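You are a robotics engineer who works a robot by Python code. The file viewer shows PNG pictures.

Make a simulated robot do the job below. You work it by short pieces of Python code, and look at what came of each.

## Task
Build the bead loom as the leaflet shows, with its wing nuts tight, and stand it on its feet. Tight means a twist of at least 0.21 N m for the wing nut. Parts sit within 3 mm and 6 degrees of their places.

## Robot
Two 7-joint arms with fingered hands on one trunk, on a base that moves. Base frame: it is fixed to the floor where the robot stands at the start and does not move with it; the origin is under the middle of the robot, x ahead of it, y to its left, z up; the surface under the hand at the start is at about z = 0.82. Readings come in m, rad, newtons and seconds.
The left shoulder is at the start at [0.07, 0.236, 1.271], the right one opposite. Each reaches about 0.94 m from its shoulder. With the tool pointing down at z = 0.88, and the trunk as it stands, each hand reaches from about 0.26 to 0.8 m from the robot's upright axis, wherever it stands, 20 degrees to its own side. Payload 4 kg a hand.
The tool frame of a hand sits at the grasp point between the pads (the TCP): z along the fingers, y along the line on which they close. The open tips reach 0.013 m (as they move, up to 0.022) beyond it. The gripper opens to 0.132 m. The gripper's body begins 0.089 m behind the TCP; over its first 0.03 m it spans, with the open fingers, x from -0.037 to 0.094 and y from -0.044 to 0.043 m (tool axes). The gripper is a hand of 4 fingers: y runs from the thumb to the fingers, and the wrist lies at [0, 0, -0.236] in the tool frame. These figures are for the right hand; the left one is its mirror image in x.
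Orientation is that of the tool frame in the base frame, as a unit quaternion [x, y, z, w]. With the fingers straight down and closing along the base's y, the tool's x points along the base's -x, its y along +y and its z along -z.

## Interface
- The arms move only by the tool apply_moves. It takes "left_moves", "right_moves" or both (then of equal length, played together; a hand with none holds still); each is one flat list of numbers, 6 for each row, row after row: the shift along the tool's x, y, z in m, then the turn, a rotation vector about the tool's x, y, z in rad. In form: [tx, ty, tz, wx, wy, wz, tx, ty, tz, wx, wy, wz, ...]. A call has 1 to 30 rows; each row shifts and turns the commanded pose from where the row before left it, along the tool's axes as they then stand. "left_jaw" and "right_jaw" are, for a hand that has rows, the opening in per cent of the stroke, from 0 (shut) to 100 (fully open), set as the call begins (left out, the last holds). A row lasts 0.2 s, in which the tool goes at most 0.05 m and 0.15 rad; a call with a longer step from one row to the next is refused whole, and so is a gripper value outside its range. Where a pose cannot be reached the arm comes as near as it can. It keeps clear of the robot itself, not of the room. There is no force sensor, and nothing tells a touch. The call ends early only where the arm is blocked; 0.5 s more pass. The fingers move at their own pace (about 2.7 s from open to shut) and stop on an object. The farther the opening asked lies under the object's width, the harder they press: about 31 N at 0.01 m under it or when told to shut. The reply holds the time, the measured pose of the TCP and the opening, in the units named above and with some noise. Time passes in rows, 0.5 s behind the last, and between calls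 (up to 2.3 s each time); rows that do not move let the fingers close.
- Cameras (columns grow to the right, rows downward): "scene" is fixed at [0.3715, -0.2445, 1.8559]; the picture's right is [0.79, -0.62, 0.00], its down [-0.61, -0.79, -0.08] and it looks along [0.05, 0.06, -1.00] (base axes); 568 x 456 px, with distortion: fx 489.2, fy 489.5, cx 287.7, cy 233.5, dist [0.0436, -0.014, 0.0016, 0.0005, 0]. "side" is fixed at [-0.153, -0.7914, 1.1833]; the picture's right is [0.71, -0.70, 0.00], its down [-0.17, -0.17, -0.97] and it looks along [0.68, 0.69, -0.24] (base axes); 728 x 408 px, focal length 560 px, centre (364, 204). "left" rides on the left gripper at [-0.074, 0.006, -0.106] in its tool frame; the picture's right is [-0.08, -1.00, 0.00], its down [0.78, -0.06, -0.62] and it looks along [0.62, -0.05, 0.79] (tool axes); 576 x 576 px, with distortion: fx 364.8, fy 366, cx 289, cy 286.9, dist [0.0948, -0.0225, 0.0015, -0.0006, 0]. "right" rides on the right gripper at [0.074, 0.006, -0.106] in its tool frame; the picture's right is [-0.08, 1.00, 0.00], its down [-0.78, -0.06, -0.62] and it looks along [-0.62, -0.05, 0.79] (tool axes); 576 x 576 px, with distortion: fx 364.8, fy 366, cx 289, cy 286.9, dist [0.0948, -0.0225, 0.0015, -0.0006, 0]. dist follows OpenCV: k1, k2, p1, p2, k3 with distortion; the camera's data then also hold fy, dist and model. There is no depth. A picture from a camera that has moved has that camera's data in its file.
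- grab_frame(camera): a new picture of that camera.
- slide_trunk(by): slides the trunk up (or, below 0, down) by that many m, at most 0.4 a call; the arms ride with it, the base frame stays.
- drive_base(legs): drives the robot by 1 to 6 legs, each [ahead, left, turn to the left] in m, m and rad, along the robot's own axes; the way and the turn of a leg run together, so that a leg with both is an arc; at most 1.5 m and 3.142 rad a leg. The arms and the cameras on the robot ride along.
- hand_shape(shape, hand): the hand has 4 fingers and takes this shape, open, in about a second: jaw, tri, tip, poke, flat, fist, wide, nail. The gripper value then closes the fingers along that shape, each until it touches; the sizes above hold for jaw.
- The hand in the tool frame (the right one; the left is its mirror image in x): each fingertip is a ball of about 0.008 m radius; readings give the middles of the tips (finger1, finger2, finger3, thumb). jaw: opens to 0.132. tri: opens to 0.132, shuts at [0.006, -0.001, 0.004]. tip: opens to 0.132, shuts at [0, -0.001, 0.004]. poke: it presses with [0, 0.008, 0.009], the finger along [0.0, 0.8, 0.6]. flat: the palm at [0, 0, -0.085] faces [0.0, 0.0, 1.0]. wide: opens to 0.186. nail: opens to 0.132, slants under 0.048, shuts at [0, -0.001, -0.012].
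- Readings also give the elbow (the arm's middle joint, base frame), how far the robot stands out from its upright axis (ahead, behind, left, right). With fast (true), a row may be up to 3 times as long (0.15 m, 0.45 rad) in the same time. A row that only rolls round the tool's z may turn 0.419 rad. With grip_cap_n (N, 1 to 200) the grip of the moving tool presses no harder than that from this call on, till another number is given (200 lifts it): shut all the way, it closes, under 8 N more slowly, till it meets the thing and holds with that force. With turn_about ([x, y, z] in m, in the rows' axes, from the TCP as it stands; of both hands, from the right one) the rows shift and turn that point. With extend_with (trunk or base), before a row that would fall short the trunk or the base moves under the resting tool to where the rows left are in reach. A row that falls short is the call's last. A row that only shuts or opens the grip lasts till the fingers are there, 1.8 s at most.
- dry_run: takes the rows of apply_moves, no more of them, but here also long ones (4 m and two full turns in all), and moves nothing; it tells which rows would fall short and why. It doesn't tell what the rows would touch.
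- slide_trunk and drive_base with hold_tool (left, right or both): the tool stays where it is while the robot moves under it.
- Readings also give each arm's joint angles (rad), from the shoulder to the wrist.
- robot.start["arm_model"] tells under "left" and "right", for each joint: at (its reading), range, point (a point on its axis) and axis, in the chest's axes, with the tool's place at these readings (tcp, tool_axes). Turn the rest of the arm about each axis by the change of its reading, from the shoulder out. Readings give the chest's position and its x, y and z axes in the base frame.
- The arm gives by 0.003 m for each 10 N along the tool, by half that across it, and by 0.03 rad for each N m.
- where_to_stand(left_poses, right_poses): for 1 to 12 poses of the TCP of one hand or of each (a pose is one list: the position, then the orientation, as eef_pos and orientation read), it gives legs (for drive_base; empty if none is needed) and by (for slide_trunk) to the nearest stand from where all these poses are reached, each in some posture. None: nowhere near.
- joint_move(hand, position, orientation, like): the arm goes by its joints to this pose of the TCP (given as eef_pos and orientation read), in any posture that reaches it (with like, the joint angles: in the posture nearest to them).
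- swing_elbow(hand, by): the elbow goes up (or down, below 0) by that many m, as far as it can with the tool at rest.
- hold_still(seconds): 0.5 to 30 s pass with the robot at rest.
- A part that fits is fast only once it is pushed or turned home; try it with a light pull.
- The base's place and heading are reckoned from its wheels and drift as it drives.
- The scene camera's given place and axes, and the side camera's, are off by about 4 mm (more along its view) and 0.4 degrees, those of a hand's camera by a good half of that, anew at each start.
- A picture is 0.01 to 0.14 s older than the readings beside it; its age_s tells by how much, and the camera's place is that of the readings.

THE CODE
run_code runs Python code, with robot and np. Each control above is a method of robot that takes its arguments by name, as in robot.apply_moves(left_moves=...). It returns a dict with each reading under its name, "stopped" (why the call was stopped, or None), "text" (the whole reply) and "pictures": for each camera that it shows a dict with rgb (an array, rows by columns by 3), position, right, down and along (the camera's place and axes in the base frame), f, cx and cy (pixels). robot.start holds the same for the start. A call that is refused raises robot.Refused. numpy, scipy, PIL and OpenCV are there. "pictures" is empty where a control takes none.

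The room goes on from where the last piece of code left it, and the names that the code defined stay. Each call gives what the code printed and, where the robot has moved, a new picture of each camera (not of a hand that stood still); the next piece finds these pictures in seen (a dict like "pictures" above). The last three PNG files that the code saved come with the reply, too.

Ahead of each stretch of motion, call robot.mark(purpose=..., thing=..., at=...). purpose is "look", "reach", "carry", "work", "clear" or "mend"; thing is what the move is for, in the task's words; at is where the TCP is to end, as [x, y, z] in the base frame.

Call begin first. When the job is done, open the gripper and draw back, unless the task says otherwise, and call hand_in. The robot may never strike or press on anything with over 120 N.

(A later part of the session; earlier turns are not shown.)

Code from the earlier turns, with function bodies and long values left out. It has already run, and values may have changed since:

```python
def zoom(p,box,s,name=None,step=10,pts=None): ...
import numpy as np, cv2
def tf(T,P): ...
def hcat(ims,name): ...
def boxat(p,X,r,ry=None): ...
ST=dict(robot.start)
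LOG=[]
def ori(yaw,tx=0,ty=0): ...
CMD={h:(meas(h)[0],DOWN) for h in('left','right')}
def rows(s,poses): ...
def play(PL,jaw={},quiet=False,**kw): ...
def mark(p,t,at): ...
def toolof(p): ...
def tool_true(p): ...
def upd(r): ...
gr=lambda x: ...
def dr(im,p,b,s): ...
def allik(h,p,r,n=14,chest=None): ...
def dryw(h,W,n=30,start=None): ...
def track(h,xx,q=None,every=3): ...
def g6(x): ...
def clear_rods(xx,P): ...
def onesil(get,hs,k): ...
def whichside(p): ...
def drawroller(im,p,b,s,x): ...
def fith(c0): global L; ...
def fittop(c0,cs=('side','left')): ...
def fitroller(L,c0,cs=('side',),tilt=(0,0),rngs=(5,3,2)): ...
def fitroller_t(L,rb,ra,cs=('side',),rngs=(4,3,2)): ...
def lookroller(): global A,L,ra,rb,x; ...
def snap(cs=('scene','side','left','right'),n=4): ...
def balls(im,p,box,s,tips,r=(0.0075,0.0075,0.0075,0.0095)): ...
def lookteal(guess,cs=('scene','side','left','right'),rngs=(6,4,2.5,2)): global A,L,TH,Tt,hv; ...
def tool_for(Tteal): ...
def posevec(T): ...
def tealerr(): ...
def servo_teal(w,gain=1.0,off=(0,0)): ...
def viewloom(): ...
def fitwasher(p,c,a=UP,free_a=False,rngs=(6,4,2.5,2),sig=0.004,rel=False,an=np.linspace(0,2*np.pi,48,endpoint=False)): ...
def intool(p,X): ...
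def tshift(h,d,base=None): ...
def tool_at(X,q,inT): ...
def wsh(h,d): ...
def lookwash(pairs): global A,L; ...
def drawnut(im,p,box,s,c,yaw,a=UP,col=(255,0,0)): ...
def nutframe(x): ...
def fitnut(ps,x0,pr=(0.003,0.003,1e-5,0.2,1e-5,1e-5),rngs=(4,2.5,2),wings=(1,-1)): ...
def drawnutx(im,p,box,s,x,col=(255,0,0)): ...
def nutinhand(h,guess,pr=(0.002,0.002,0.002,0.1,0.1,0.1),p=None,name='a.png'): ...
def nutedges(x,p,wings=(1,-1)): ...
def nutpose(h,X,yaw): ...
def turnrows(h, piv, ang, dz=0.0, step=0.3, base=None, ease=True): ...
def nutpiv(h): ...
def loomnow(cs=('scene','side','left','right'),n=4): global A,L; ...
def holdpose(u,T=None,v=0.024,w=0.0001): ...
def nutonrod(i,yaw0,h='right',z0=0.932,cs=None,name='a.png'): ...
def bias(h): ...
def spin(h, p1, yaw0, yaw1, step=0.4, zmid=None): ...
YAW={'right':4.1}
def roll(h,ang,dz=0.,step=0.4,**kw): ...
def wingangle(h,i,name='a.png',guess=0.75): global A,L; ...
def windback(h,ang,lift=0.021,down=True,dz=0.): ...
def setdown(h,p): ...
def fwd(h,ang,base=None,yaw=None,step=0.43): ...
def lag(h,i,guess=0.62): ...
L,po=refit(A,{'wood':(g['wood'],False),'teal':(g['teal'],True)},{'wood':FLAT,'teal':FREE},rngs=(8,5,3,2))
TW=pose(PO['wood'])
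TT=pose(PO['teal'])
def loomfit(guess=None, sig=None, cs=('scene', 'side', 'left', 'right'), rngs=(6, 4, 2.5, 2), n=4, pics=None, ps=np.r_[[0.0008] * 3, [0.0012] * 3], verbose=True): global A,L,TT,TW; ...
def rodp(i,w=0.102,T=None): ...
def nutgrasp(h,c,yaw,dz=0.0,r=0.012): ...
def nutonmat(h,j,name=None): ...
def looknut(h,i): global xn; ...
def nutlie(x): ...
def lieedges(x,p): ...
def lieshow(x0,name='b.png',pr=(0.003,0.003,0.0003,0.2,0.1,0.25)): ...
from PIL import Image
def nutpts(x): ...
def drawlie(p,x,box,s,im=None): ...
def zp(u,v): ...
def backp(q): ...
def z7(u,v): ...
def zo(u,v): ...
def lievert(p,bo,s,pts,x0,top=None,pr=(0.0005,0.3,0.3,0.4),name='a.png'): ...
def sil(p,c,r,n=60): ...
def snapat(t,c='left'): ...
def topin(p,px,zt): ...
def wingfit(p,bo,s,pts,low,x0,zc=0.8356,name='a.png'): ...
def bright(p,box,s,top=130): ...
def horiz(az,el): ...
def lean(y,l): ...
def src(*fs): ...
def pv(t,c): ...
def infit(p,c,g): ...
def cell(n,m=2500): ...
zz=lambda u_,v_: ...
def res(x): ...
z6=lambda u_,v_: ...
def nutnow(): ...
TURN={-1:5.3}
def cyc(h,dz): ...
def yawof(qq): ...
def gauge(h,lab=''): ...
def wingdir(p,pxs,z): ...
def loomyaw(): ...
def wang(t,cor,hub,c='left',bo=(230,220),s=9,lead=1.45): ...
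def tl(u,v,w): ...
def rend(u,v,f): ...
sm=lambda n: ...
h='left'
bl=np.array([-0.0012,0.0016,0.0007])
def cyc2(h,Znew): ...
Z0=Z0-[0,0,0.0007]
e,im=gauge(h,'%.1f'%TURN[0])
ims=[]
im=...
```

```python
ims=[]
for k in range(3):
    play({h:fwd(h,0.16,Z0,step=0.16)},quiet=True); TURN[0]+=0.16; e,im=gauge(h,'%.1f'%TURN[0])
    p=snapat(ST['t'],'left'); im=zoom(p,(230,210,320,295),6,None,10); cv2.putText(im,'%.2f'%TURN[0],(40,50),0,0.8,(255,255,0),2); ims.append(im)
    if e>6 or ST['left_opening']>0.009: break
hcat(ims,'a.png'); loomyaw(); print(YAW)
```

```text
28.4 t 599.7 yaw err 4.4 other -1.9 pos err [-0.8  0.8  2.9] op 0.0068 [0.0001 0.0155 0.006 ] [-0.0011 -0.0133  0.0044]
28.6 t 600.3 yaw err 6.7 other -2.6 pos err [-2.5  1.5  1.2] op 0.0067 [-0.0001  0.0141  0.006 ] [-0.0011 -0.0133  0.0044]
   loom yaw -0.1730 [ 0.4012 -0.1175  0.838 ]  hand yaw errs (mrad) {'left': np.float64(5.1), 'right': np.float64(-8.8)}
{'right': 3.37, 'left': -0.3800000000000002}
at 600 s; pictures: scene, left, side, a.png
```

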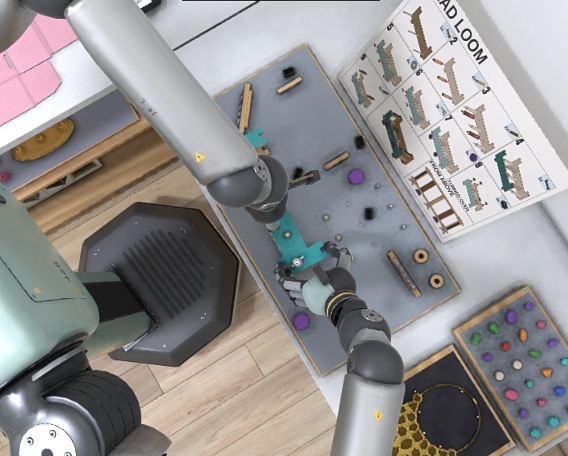

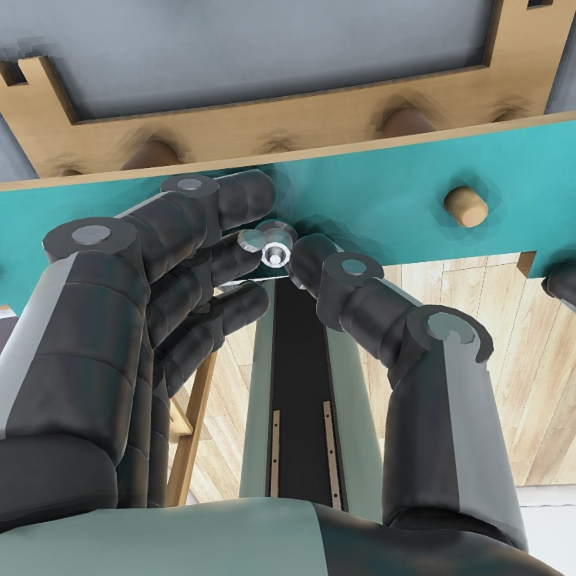

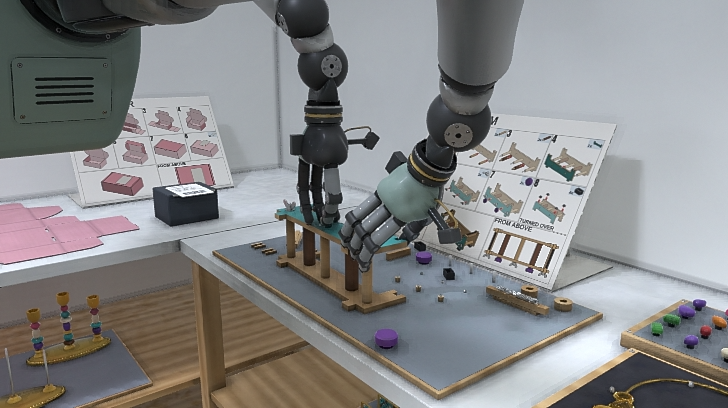

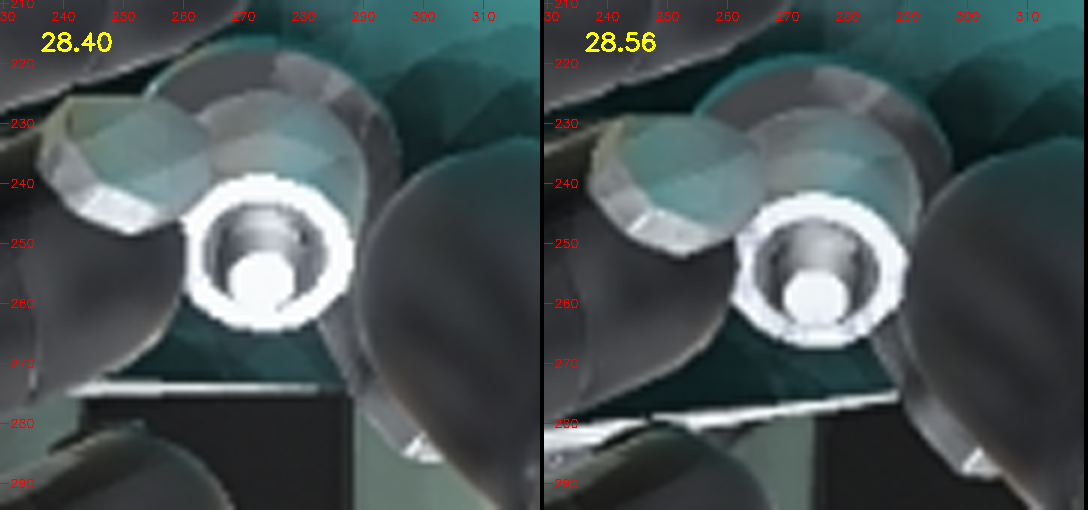

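```python
ims=[]
for k in range(2):
    play({h:fwd(h,0.13,Z0,step=0.16)},quiet=True); TURN[0]+=0.13; e,im=gauge(h,'%.1f'%TURN[0])
    p=snapat(ST['t'],'left'); im=zoom(p,(230,210,320,295),6,None,10); cv2.putText(im,'%.2f'%TURN[0],(40,50),0,0.8,(255,255,0),2); ims.append(im)
    if e>11 or ST['left_opening']>0.009 or ST['left_fingertips'][3][1]<-0.0155: break
hcat(ims,'a.png'); loomyaw(); print(YAW)
```

```text
28.7 t 601.0 yaw err 4.4 other -2.7 pos err [-2.9  1.5  1.4] op 0.0067 [0.0003 0.0156 0.0056] [-0.0011 -0.0133  0.0044]
28.8 t 601.5 yaw err 7.6 other -3.0 pos err [-2.1  1.8  1.3] op 0.0067 [0.0003 0.0141 0.0064] [-0.0011 -0.0133  0.0044]
   loom yaw -0.1776 [ 0.4016 -0.1174  0.838 ]  hand yaw errs (mrad) {'left': np.float64(6.4), 'right': np.float64(-9.7)}
{'right': 3.37, 'left': -0.6400000000000002}
at 602 s; pictures: scene, left, side, a.png
```

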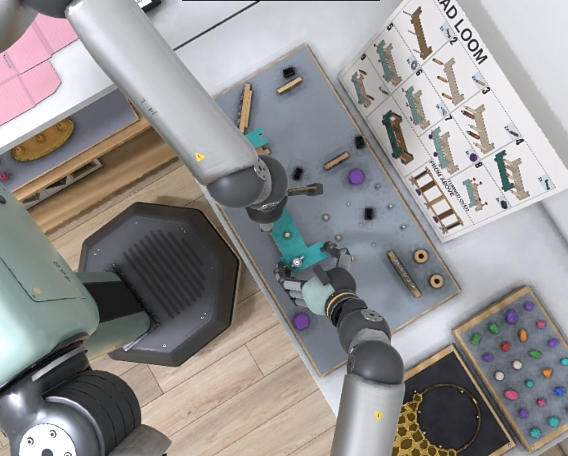

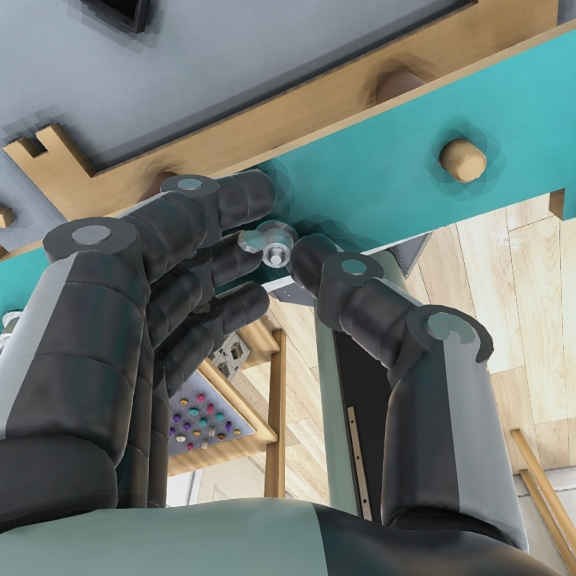

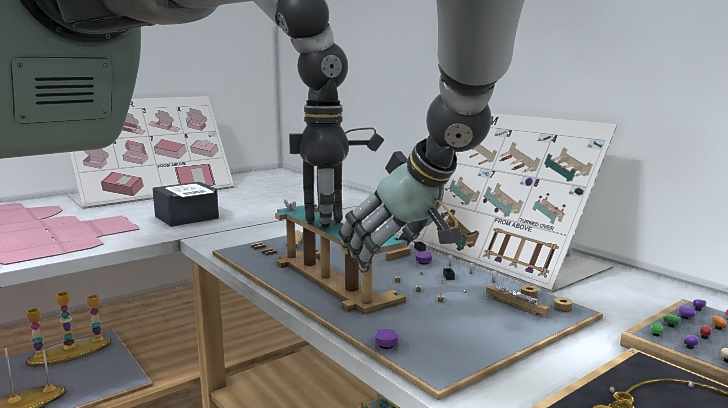

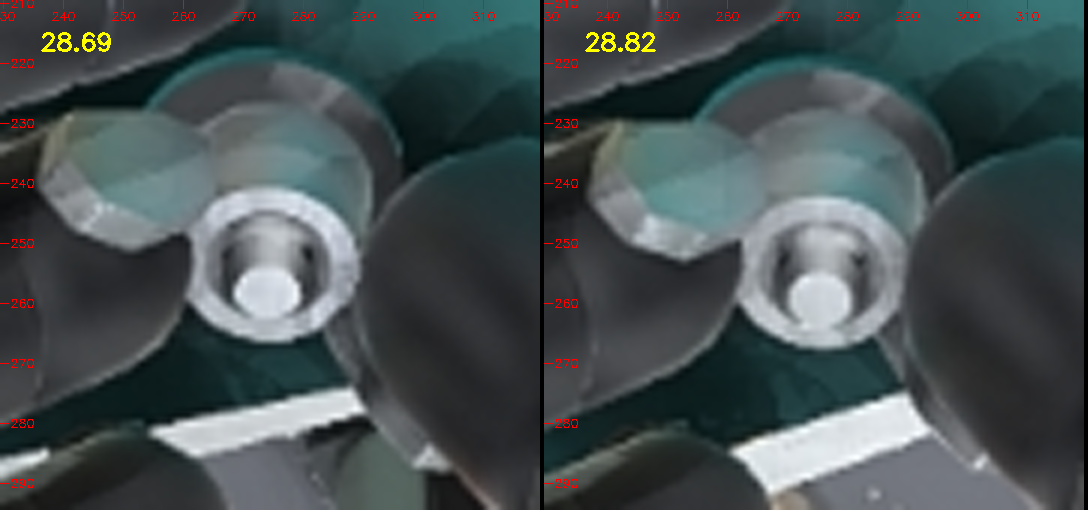

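```python
def step(h,i,ang,n,thr=11):
    ims=[]
    for k in range(n):
        play({h:fwd(h,ang,Z0,step=0.22)},quiet=True); TURN[i]+=ang; e,im=gauge(h,'%.2f'%TURN[i])
        p=snapat(ST['t'],h); im=zoom(p,(230,210,320,295) if h=='left' else (250,210,340,295),6,None,10); cv2.putText(im,'%.2f'%TURN[i],(40,50),0,0.8,(255,255,0),2); ims.append(im)
        if e>thr or ST[h+'_opening']>0.009 or ST[h+'_fingertips'][3][1]<-0.0155: break
    hcat(ims[-3:],'a.png'); loomyaw(); print(YAW)
step(h,0,0.17,3)
```

```text
28.99 t 602.1 yaw err 7.7 other -4.4 pos err [-2.3  1.5  0.8] op 0.0068 [0.0003 0.0141 0.0064] [-0.0011 -0.0133  0.0044]
29.16 t 602.7 yaw err 8.0 other -4.8 pos err [-2.1  1.5  0.9] op 0.0068 [0.0003 0.0141 0.0064] [-0.0011 -0.0133  0.0044]
29.33 t 603.3 yaw err 12.7 other -5.3 pos err [-2.1  1.6  0.7] op 0.0068 [0.0004 0.014  0.0058] [-0.0011 -0.0133  0.0044]
   loom yaw -0.1849 [ 0.4025 -0.1174  0.8378]  hand yaw errs (mrad) {'left': np.float64(13.4), 'right': np.float64(-11.7)}
{'right': 3.37, 'left': -1.1500000000000004}
at 603 s; pictures: scene, left, side, a.png
```

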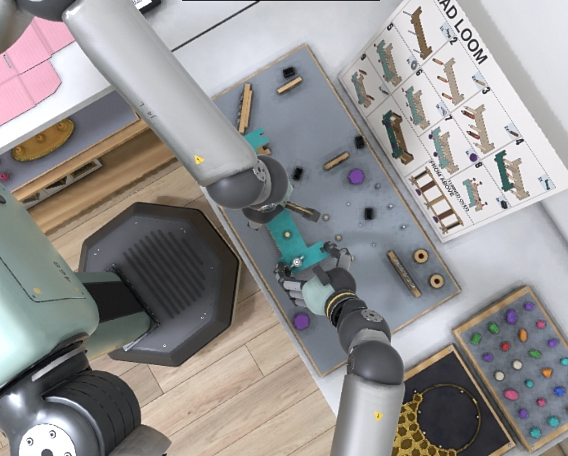

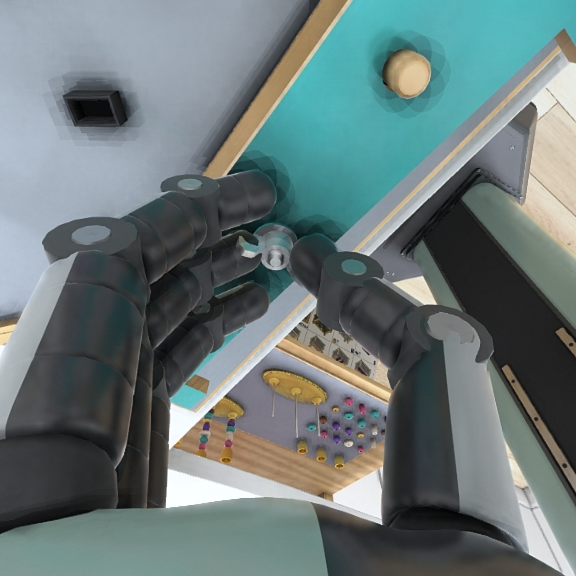

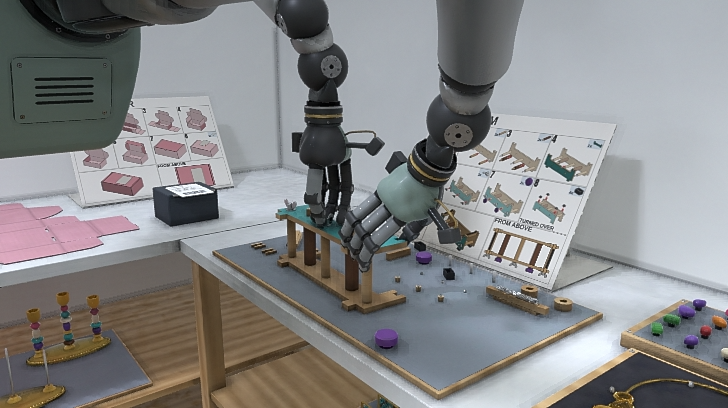

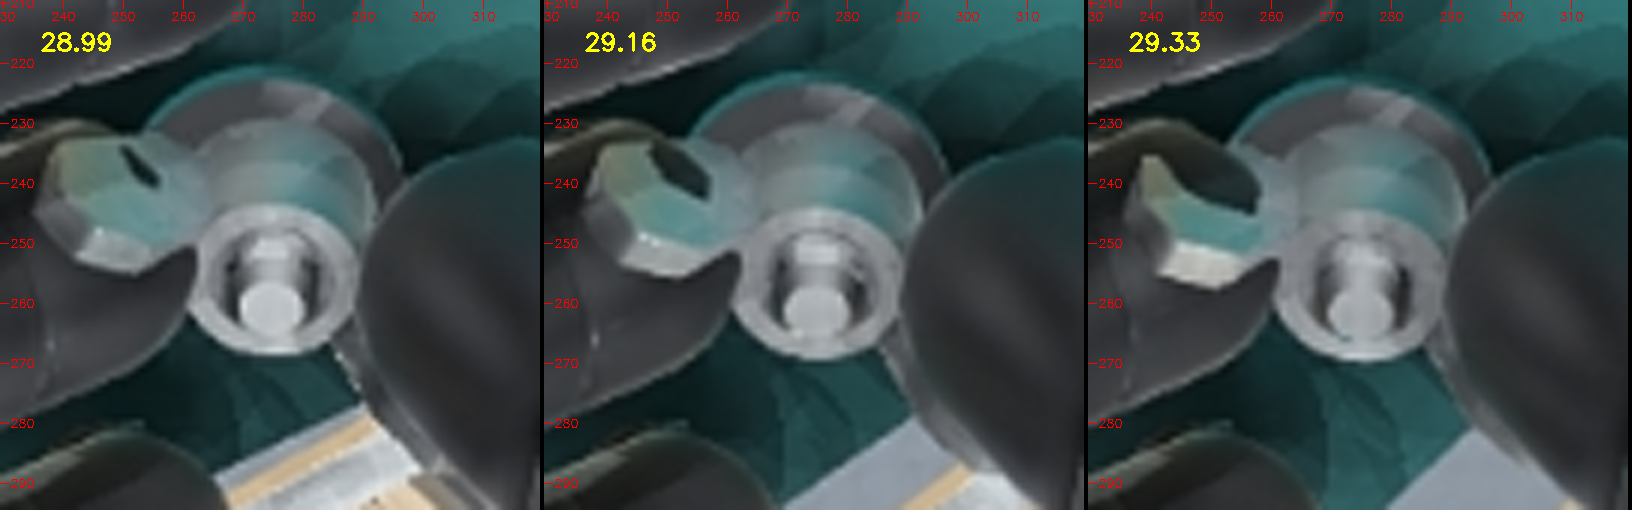

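```python
t0=ST['t']; step(h,0,0.09,1)
ims=[]
for t in (602.7,t0,ST['t']):
    p=snapat(t,'left'); im=zoom(p,(230,220,300,275),9,None,10); cv2.putText(im,str(t),(40,50),0,0.8,(255,255,0),2); ims.append(im)
hcat(ims,'b.png')
```

```text
29.42 t 603.8 yaw err 10.4 other -5.8 pos err [-2.   1.7  1. ] op 0.0068 [0.0004 0.014  0.0058] [-0.0011 -0.0133  0.0044]
   loom yaw -0.1867 [ 0.4028 -0.1173  0.8377]  hand yaw errs (mrad) {'left': np.float64(9.4), 'right': np.float64(-11.0)}
{'right': 3.37, 'left': -1.2400000000000004}
at 604 s; pictures: scene, left, side, a.png, b.png
```

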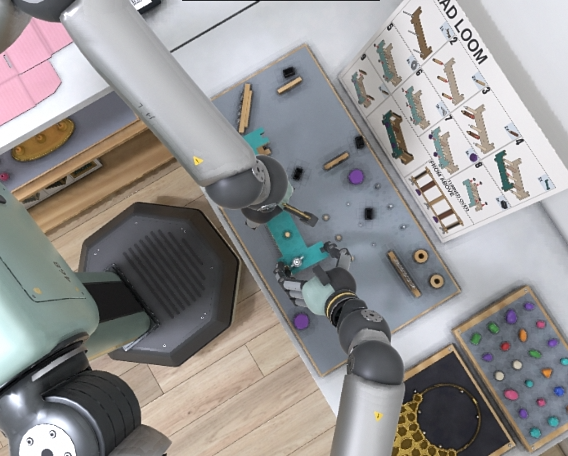

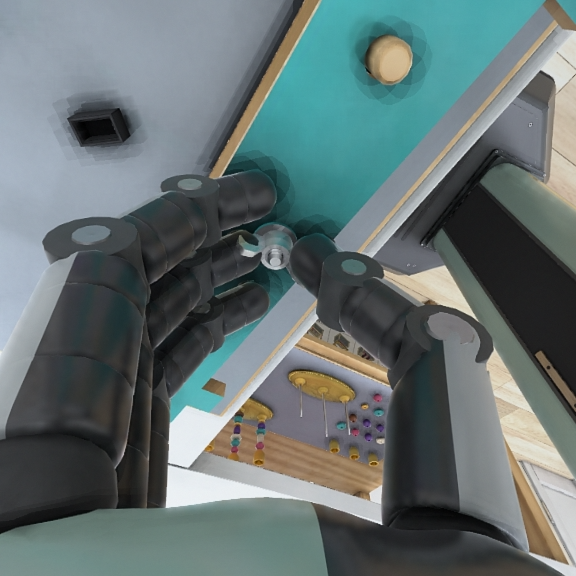

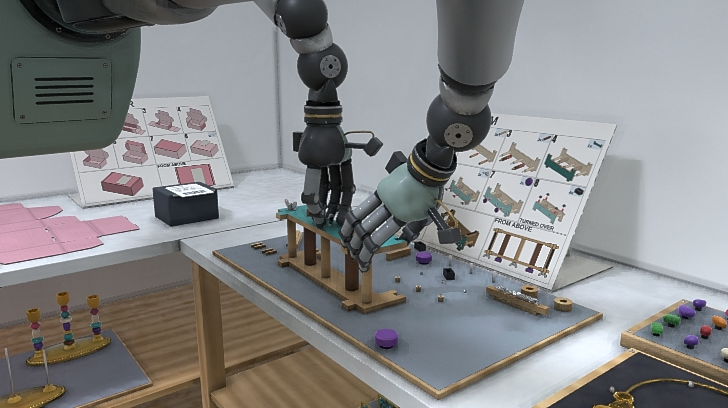

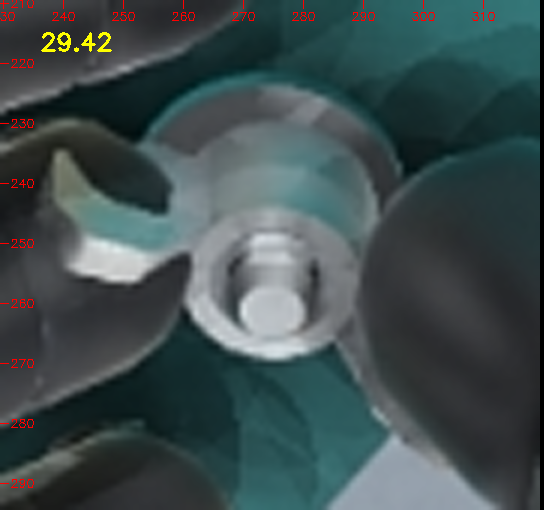

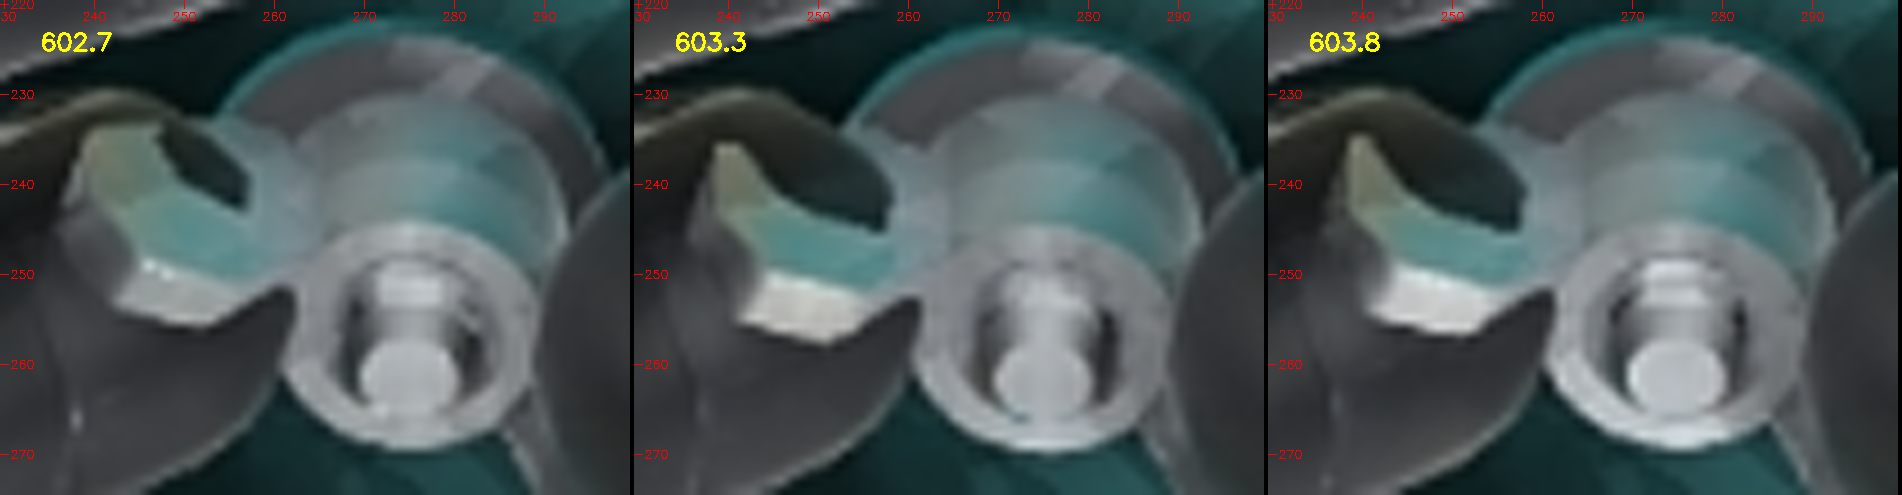

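```python
ims=[]
for t in (296.4,305.6,310.5,312.9):
    p=snapat(t,'right'); im=zoom(p,(248,215,348,295),7,None,10); cv2.putText(im,str(t),(40,50),0,0.8,(255,255,0),2); ims.append(im)
Image.fromarray(np.vstack([np.hstack(ims[:2]),np.hstack(ims[2:])])).save('a.png')
p=snapat(314.8,'right'); zoom(p,(220,190,360,300),8,'b.png',10)
for t in (237.7,238.4,239.7,240.6,245.8,246.9,250.5,257.1): 
    l=[l for l in LOG if l['t']==t][-1]; print(t,'yaw %.3f'%yawof(l['right_orientation']))
for t in (296.4,300.5,303.2,305.6,310.5,312.9,314.8):
    T=toolof(snapat(t,'right')); print(t,'%.4f'%np.arctan2(-T[1,0],-T[0,0]))
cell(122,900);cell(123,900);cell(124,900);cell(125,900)
```

```text
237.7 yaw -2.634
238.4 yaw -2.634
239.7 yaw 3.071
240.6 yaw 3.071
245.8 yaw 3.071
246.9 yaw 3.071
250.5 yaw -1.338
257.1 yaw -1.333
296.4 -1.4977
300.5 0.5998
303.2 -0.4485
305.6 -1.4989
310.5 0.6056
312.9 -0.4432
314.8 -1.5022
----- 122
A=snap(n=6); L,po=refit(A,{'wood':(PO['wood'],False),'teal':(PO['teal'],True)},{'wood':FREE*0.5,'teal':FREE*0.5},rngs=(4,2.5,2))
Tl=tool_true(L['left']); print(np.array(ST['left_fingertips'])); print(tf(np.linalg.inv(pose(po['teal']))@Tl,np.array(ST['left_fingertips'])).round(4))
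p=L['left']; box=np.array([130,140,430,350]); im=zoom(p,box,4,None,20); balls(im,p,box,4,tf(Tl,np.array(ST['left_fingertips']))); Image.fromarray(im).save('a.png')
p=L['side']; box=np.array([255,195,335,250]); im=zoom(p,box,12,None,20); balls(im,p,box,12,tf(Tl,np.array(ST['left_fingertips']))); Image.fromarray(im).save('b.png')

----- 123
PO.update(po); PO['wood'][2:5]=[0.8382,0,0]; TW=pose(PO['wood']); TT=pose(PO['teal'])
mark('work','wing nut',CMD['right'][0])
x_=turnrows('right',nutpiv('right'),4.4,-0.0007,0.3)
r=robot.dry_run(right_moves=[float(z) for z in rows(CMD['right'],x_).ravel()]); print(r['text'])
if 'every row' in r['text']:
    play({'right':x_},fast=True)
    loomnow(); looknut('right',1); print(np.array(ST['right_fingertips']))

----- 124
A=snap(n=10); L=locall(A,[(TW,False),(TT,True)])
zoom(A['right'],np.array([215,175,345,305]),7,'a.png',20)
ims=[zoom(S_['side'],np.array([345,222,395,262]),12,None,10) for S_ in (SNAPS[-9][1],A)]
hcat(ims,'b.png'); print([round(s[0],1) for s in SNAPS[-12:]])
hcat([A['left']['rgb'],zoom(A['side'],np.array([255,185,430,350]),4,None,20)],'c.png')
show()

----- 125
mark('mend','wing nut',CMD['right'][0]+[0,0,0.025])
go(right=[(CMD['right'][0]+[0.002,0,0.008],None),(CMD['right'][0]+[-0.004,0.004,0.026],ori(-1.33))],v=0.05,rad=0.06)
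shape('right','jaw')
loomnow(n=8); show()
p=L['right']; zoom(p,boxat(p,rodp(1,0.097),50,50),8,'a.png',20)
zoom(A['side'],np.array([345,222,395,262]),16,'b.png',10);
at 604 s; pictures: a.png, b.png
```

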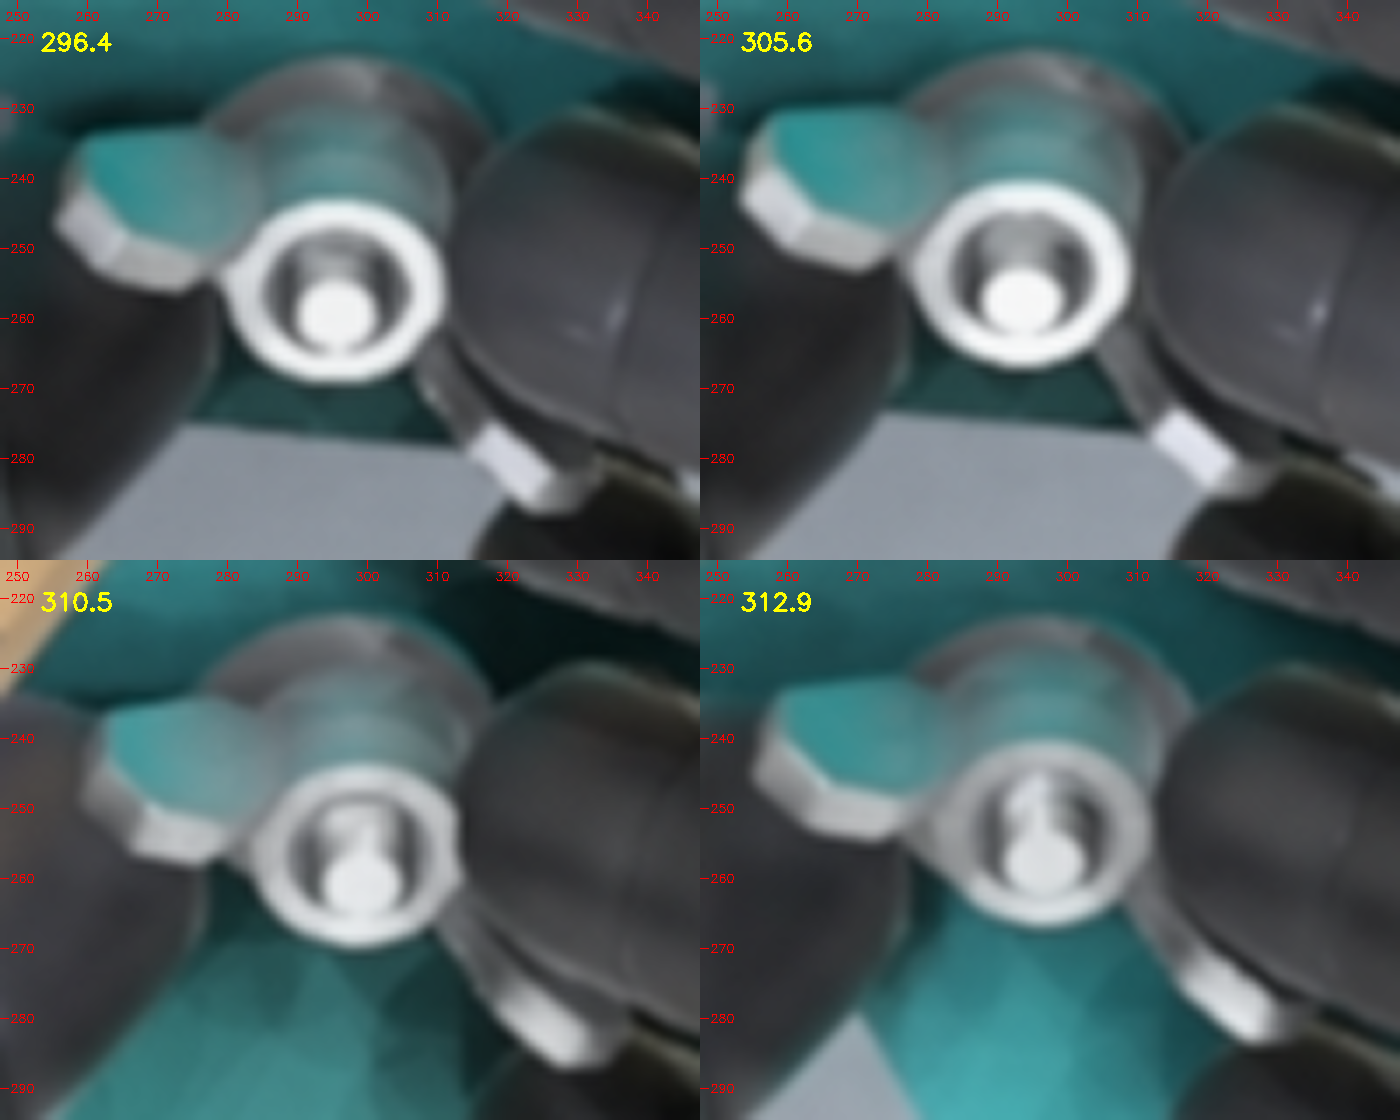

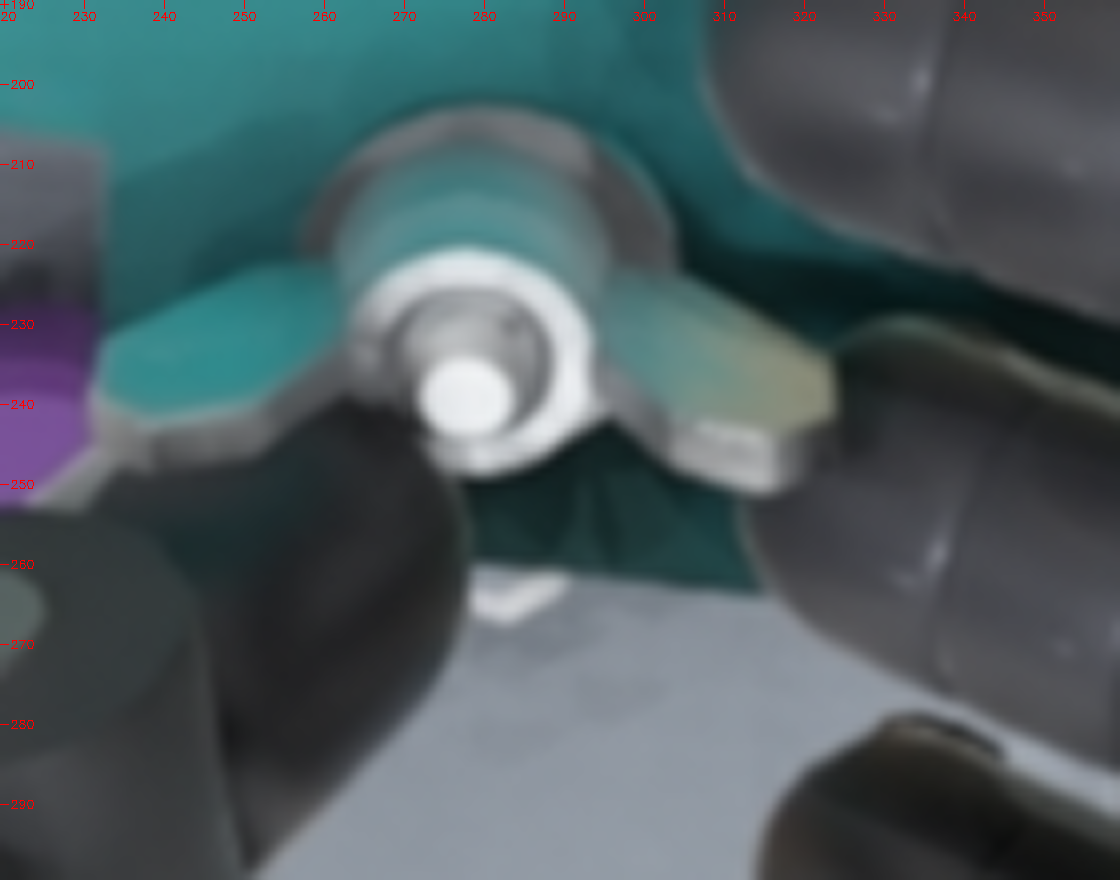

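```python
for t,cor,hub in ((296.4,(125,232),(335,291)),(305.6,(113,210),(322,273)),(310.5,(148,248),(355,295)),(312.9,(128,223),(343,273))):
    wang(t,cor,hub,'right',(248,215),7)
wang(314.8,(150,420),(470,362),'right',(220,190),8)
print('middle')
wang(595.0,(1437-1268,288),(1682-1268,390),'left',(230,210),9)
wang(599.7,(95,183),(270,252),'left',(230,210),6); wang(600.3,(648-544,208),(820-544,270),'left',(230,210),6)
wang(601.0,(97,203),(274,264),'left',(230,210),6); wang(601.5,(648-544,215),(823-544,272),'left',(230,210),6)
wang(602.7,(145,258),(408,336)); wang(603.3,(765-634,272),(1040-634,337)); wang(603.8,(1392-1268,268),(1674-1268,337))
print('left'); wang(506.1,(148,268),(350,358),'left',(235,215),8); wang(525.9,(830-684,272),(1054-684,343),'left',(235,215),8); wang(526.7,(828-684,268),(1056-684,337),'left',(235,215),8)
```

```text
296.4 r 13.4 wing dir 2.576 lag -2.503
305.6 r 13.3 wing dir 2.561 lag -2.490
310.5 r 13.1 wing dir -1.569 lag 3.746
312.9 r 13.3 wing dir -2.606 lag 3.734
314.8 r 13.5 wing dir 3.129 lag -3.060
middle
595.0 r 12.9 wing dir 0.884 lag 0.628
599.7 r 13.3 wing dir 0.759 lag 0.596
600.3 r 13.1 wing dir 0.613 lag 0.584
601.0 r 13.2 wing dir 0.502 lag 0.563
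601.5 r 13.0 wing dir 0.383 lag 0.556
602.7 r 12.8 wing dir 0.064 lag 0.534
603.3 r 12.9 wing dir -0.044 lag 0.477
603.8 r 13.1 wing dir -0.138 lag 0.479
left
506.1 r 12.8 wing dir -0.550 lag 0.668
525.9 r 12.7 wing dir -0.430 lag 0.553
526.7 r 12.8 wing dir -0.668 lag 0.534
at 604 s; pictures: none, as the robot has not moved
```

```python
h='left'; loomfit(sig=[0.002,0.002,0.0003,0.002,0.002,0.01],n=4)
ly=np.arctan2(TW[1,1],TW[0,1]); wd=1.713+(ly+0.075); yl=wd+1.2-np.pi/2; print(ly,wd,yl)
P,q=CMD[h]; y0=YAW[h]; bl=np.array([-0.0014,0.0018,0.0007]); Z0=np.r_[rodp(-1,0.1)[:2]-bl[:2],0.9422]
PLf=[(P,q),(P,q),(P+[0,0,0.001],ori(y0+0.2)),(P+[0,0,0.006],ori(y0+0.4)),(P+[0,0,0.017],ori(y0+0.5)),(P+[0,0,0.028],ori(y0+0.65))]
pa=PLf[-1][0]; pb=Z0+[0,0,0.026]
PLf+=[(pa+(pb-pa)*k,ori(y0+0.65+(yl-y0-0.65)*k2)) for k,k2 in zip(sm(7),np.linspace(0,1,8)[1:])]
r_=robot.dry_run(left_moves=[float(z) for z in rows(CMD['left'],PLf).ravel()]); print(r_['text']); assert 'every row' in r_['text']
mark('mend','wing nut',Z0)
play({h:PLf},{h:0.012},fast=True); YAW[h]=yl
loomfit(sig=[0.002,0.002,0.0003,0.002,0.002,0.01],n=4)
T=tool_true(L[h]); print('bias',((T[:3,3]-CMD[h][0])*1000).round(1),'rod',rodp(-1,0.1),'tool',T[:3,3])
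p=L[h]; c0=rodp(-1,0.0907); xm=fitnut([p],np.r_[c0,wd,0,0],(0.0007,0.0007,0.0005,0.2,1e-4,1e-4),rngs=(5,3,2)); print(xm.round(4))
box=boxat(p,c0+[0,0,0.006],45,45); Image.fromarray(drawnutx(zoom(p,box,7,None,20),p,box,7,xm)).save('a.png')
T=tool_true(L['right']); print('right tips in teal',(tf(np.linalg.inv(TT)@T,np.array(ST['right_fingertips']))*1000).round(1).tolist())
```

```text
[('scene', 0, 1, 0.4), ('scene', 1, 86, 0.09), ('side', 0, 95, 0.12), ('side', 1, 47, 0.11), ('left', 1, 56, 0.07), ('right', 0, 73, 0.17), ('right', 1, 65, 0.24)]
  loom [ 0.4028 -0.1173  0.8377] u [-0.186 -0.983  0.   ] v [ 0.983 -0.186  0.001] w [-0.001  0.     1.   ] moved [-0.   0.  -0.   0.3  0.1 -0. ]
-0.18667623549828785 1.6013237645017122 1.2305274377068156
every row is in reach
left fingertips at the last pose, as now bent (base frame): [[0.441, 0.025, 0.964], [0.429, 0.004, 0.963], [0.425, -0.019, 0.964], [0.456, -0.005, 0.965]]
t 607.3 rows 13
left pos [ 0.4416 -0.0014  0.9685] err mm [-2.9  1.1  0.3] rot err mrad [-2.8  0.5  4.9] open 0.0107 j [ 1.91  0.18 -1.92  1.89 -1.19  0.22 -0.21]
  [('scene', 0, 3, 0.11), ('scene', 1, 141, 0.12), ('side', 0, 95, 0.13), ('side', 1, 71, 0.16), ('left', 0, 52, 0.17), ('left', 1, 154, 0.15), ('right', 0, 73, 0.19), ('right', 1, 106, 0.17)]
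  loom [ 0.4029 -0.1167  0.8378] u [-0.182 -0.983  0.001] v [ 0.983 -0.182 -0.001] w [0.001 0.001 1.   ] moved [-0.7  0.   0.1 -2.  -0.6  3.9]
bias [-1.7  0.4  2.3] rod [0.4429 0.0001 0.9377] tool [ 0.4428 -0.0021  0.9705]
  fit: [('left', 67, 0.38)]
[ 0.4423  0.0001  0.9284  1.6031 -0.     -0.    ]
right tips in teal [[152.7, -4.3, -18.3], [134.2, -7.5, -6.2], [116.0, -11.3, 8.5], [125.7, 84.6, -5.1]]
at 608 s; pictures: scene, left, side, a.png
```

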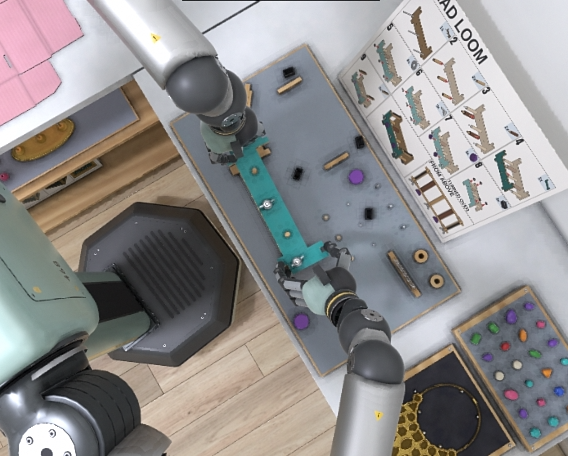

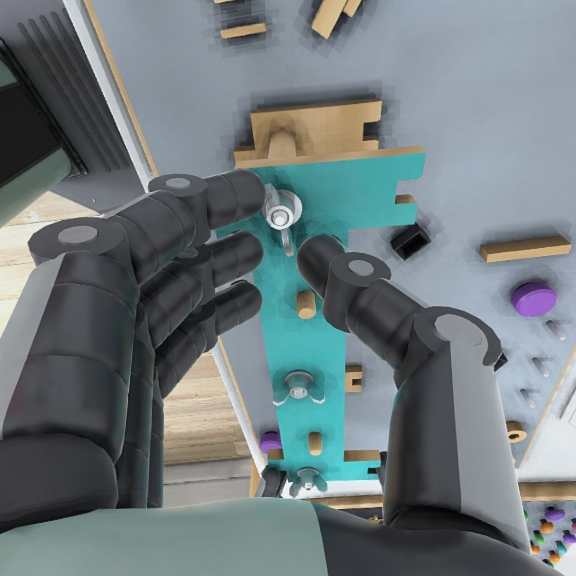

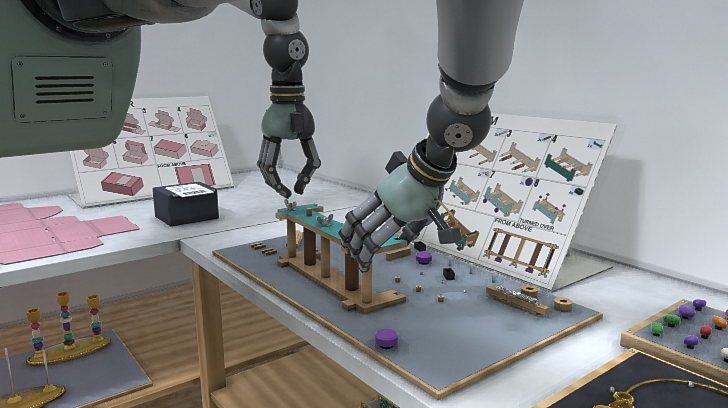

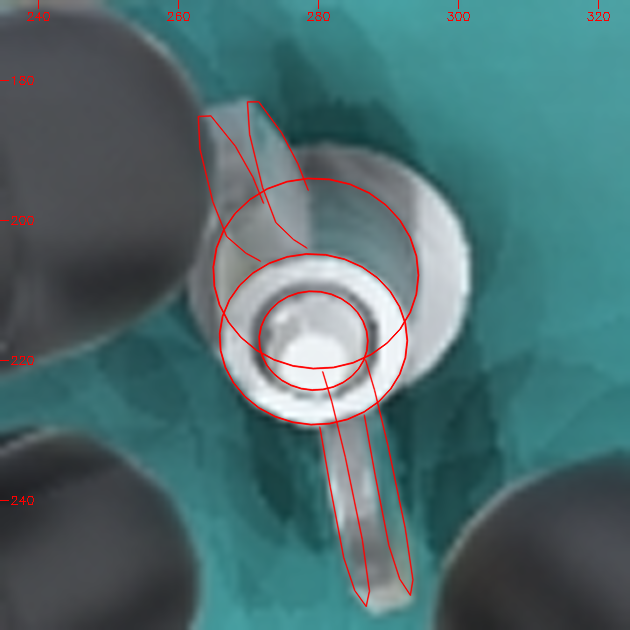

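```python
Z0=Z0+[0.0002,0.0012,0.0]; q=CMD[h][1]
mark('work','wing nut',Z0)
play({h:[(Z0+[0,0,z],q) for z in(0.017,0.006,0)]+fwd(h,0.25,Z0,step=0.15)},quiet=True); gauge(h,'landed')
play({h:fwd(h,0.15,Z0,step=0.1)},{h:0.008},quiet=True); e,im=gauge(h,'closed'); print('lag',YAW[h]+np.pi/2-1.603)
TURN[-1]=0.0
step(h,-1,0.15,2)
```

```text
landed t 608.9 yaw err -2.5 other -2.3 pos err [-0.9  2.7  0.3] op 0.0107 [-0.0001  0.0145  0.0045] [-0.0008 -0.0161  0.0037]
closed t 609.7 yaw err -0.2 other -2.4 pos err [-1.3  1.1  1.3] op 0.0087 [-0.0003  0.0135  0.0052] [-0.0004 -0.0142  0.0044]
lag 0.7983237645017123
0.15 t 610.2 yaw err 2.6 other -2.2 pos err [-1.   1.4  1.6] op 0.0082 [-0.0003  0.0135  0.0052] [-0.0004 -0.0142  0.0044]
0.30 t 610.7 yaw err 7.2 other -2.9 pos err [-0.5  1.3  2. ] op 0.0081 [-0.0003  0.0135  0.0052] [-0.0004 -0.0142  0.0044]
   loom yaw -0.1885 [ 0.4033 -0.1166  0.8378]  hand yaw errs (mrad) {'left': np.float64(6.3), 'right': np.float64(-7.3)}
{'right': 3.37, 'left': np.float64(0.5305274377068155)}
at 611 s; pictures: scene, left, side, a.png
```

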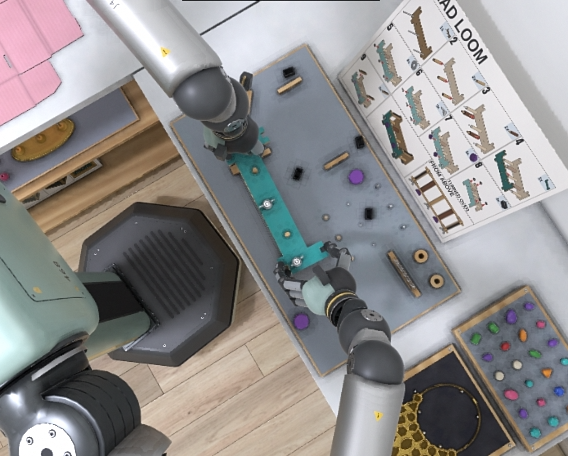

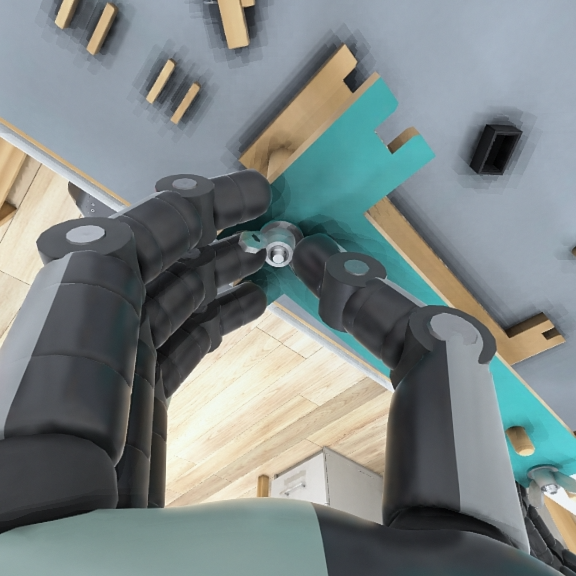

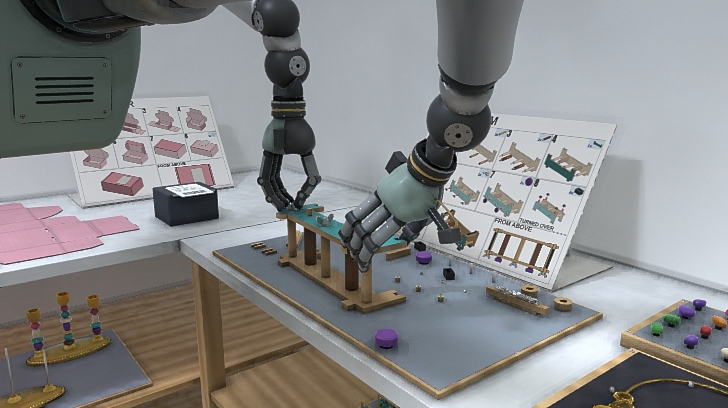

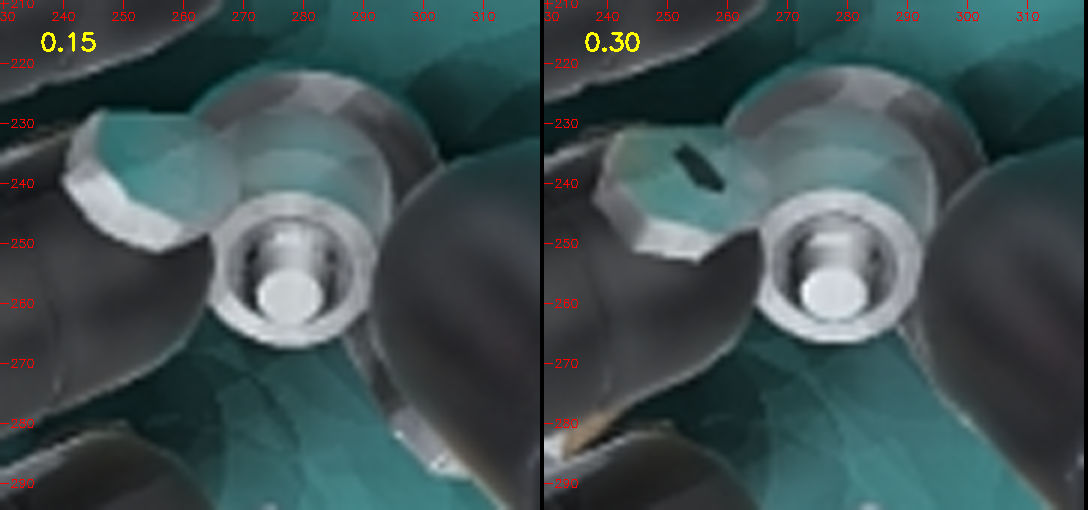

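```python
step(h,-1,0.13,2,thr=11.5)
```

```text
0.43 t 611.3 yaw err 14.1 other -2.6 pos err [1.1 0.5 1. ] op 0.0082 [-0.0003  0.0132  0.0058] [ 0.     -0.0152  0.0037]
   loom yaw -0.1892 [ 0.4033 -0.1164  0.8378]  hand yaw errs (mrad) {'left': np.float64(13.5), 'right': np.float64(-7.2)}
{'right': 3.37, 'left': np.float64(0.40052743770681554)}
at 612 s; pictures: scene, left, side, a.png
```

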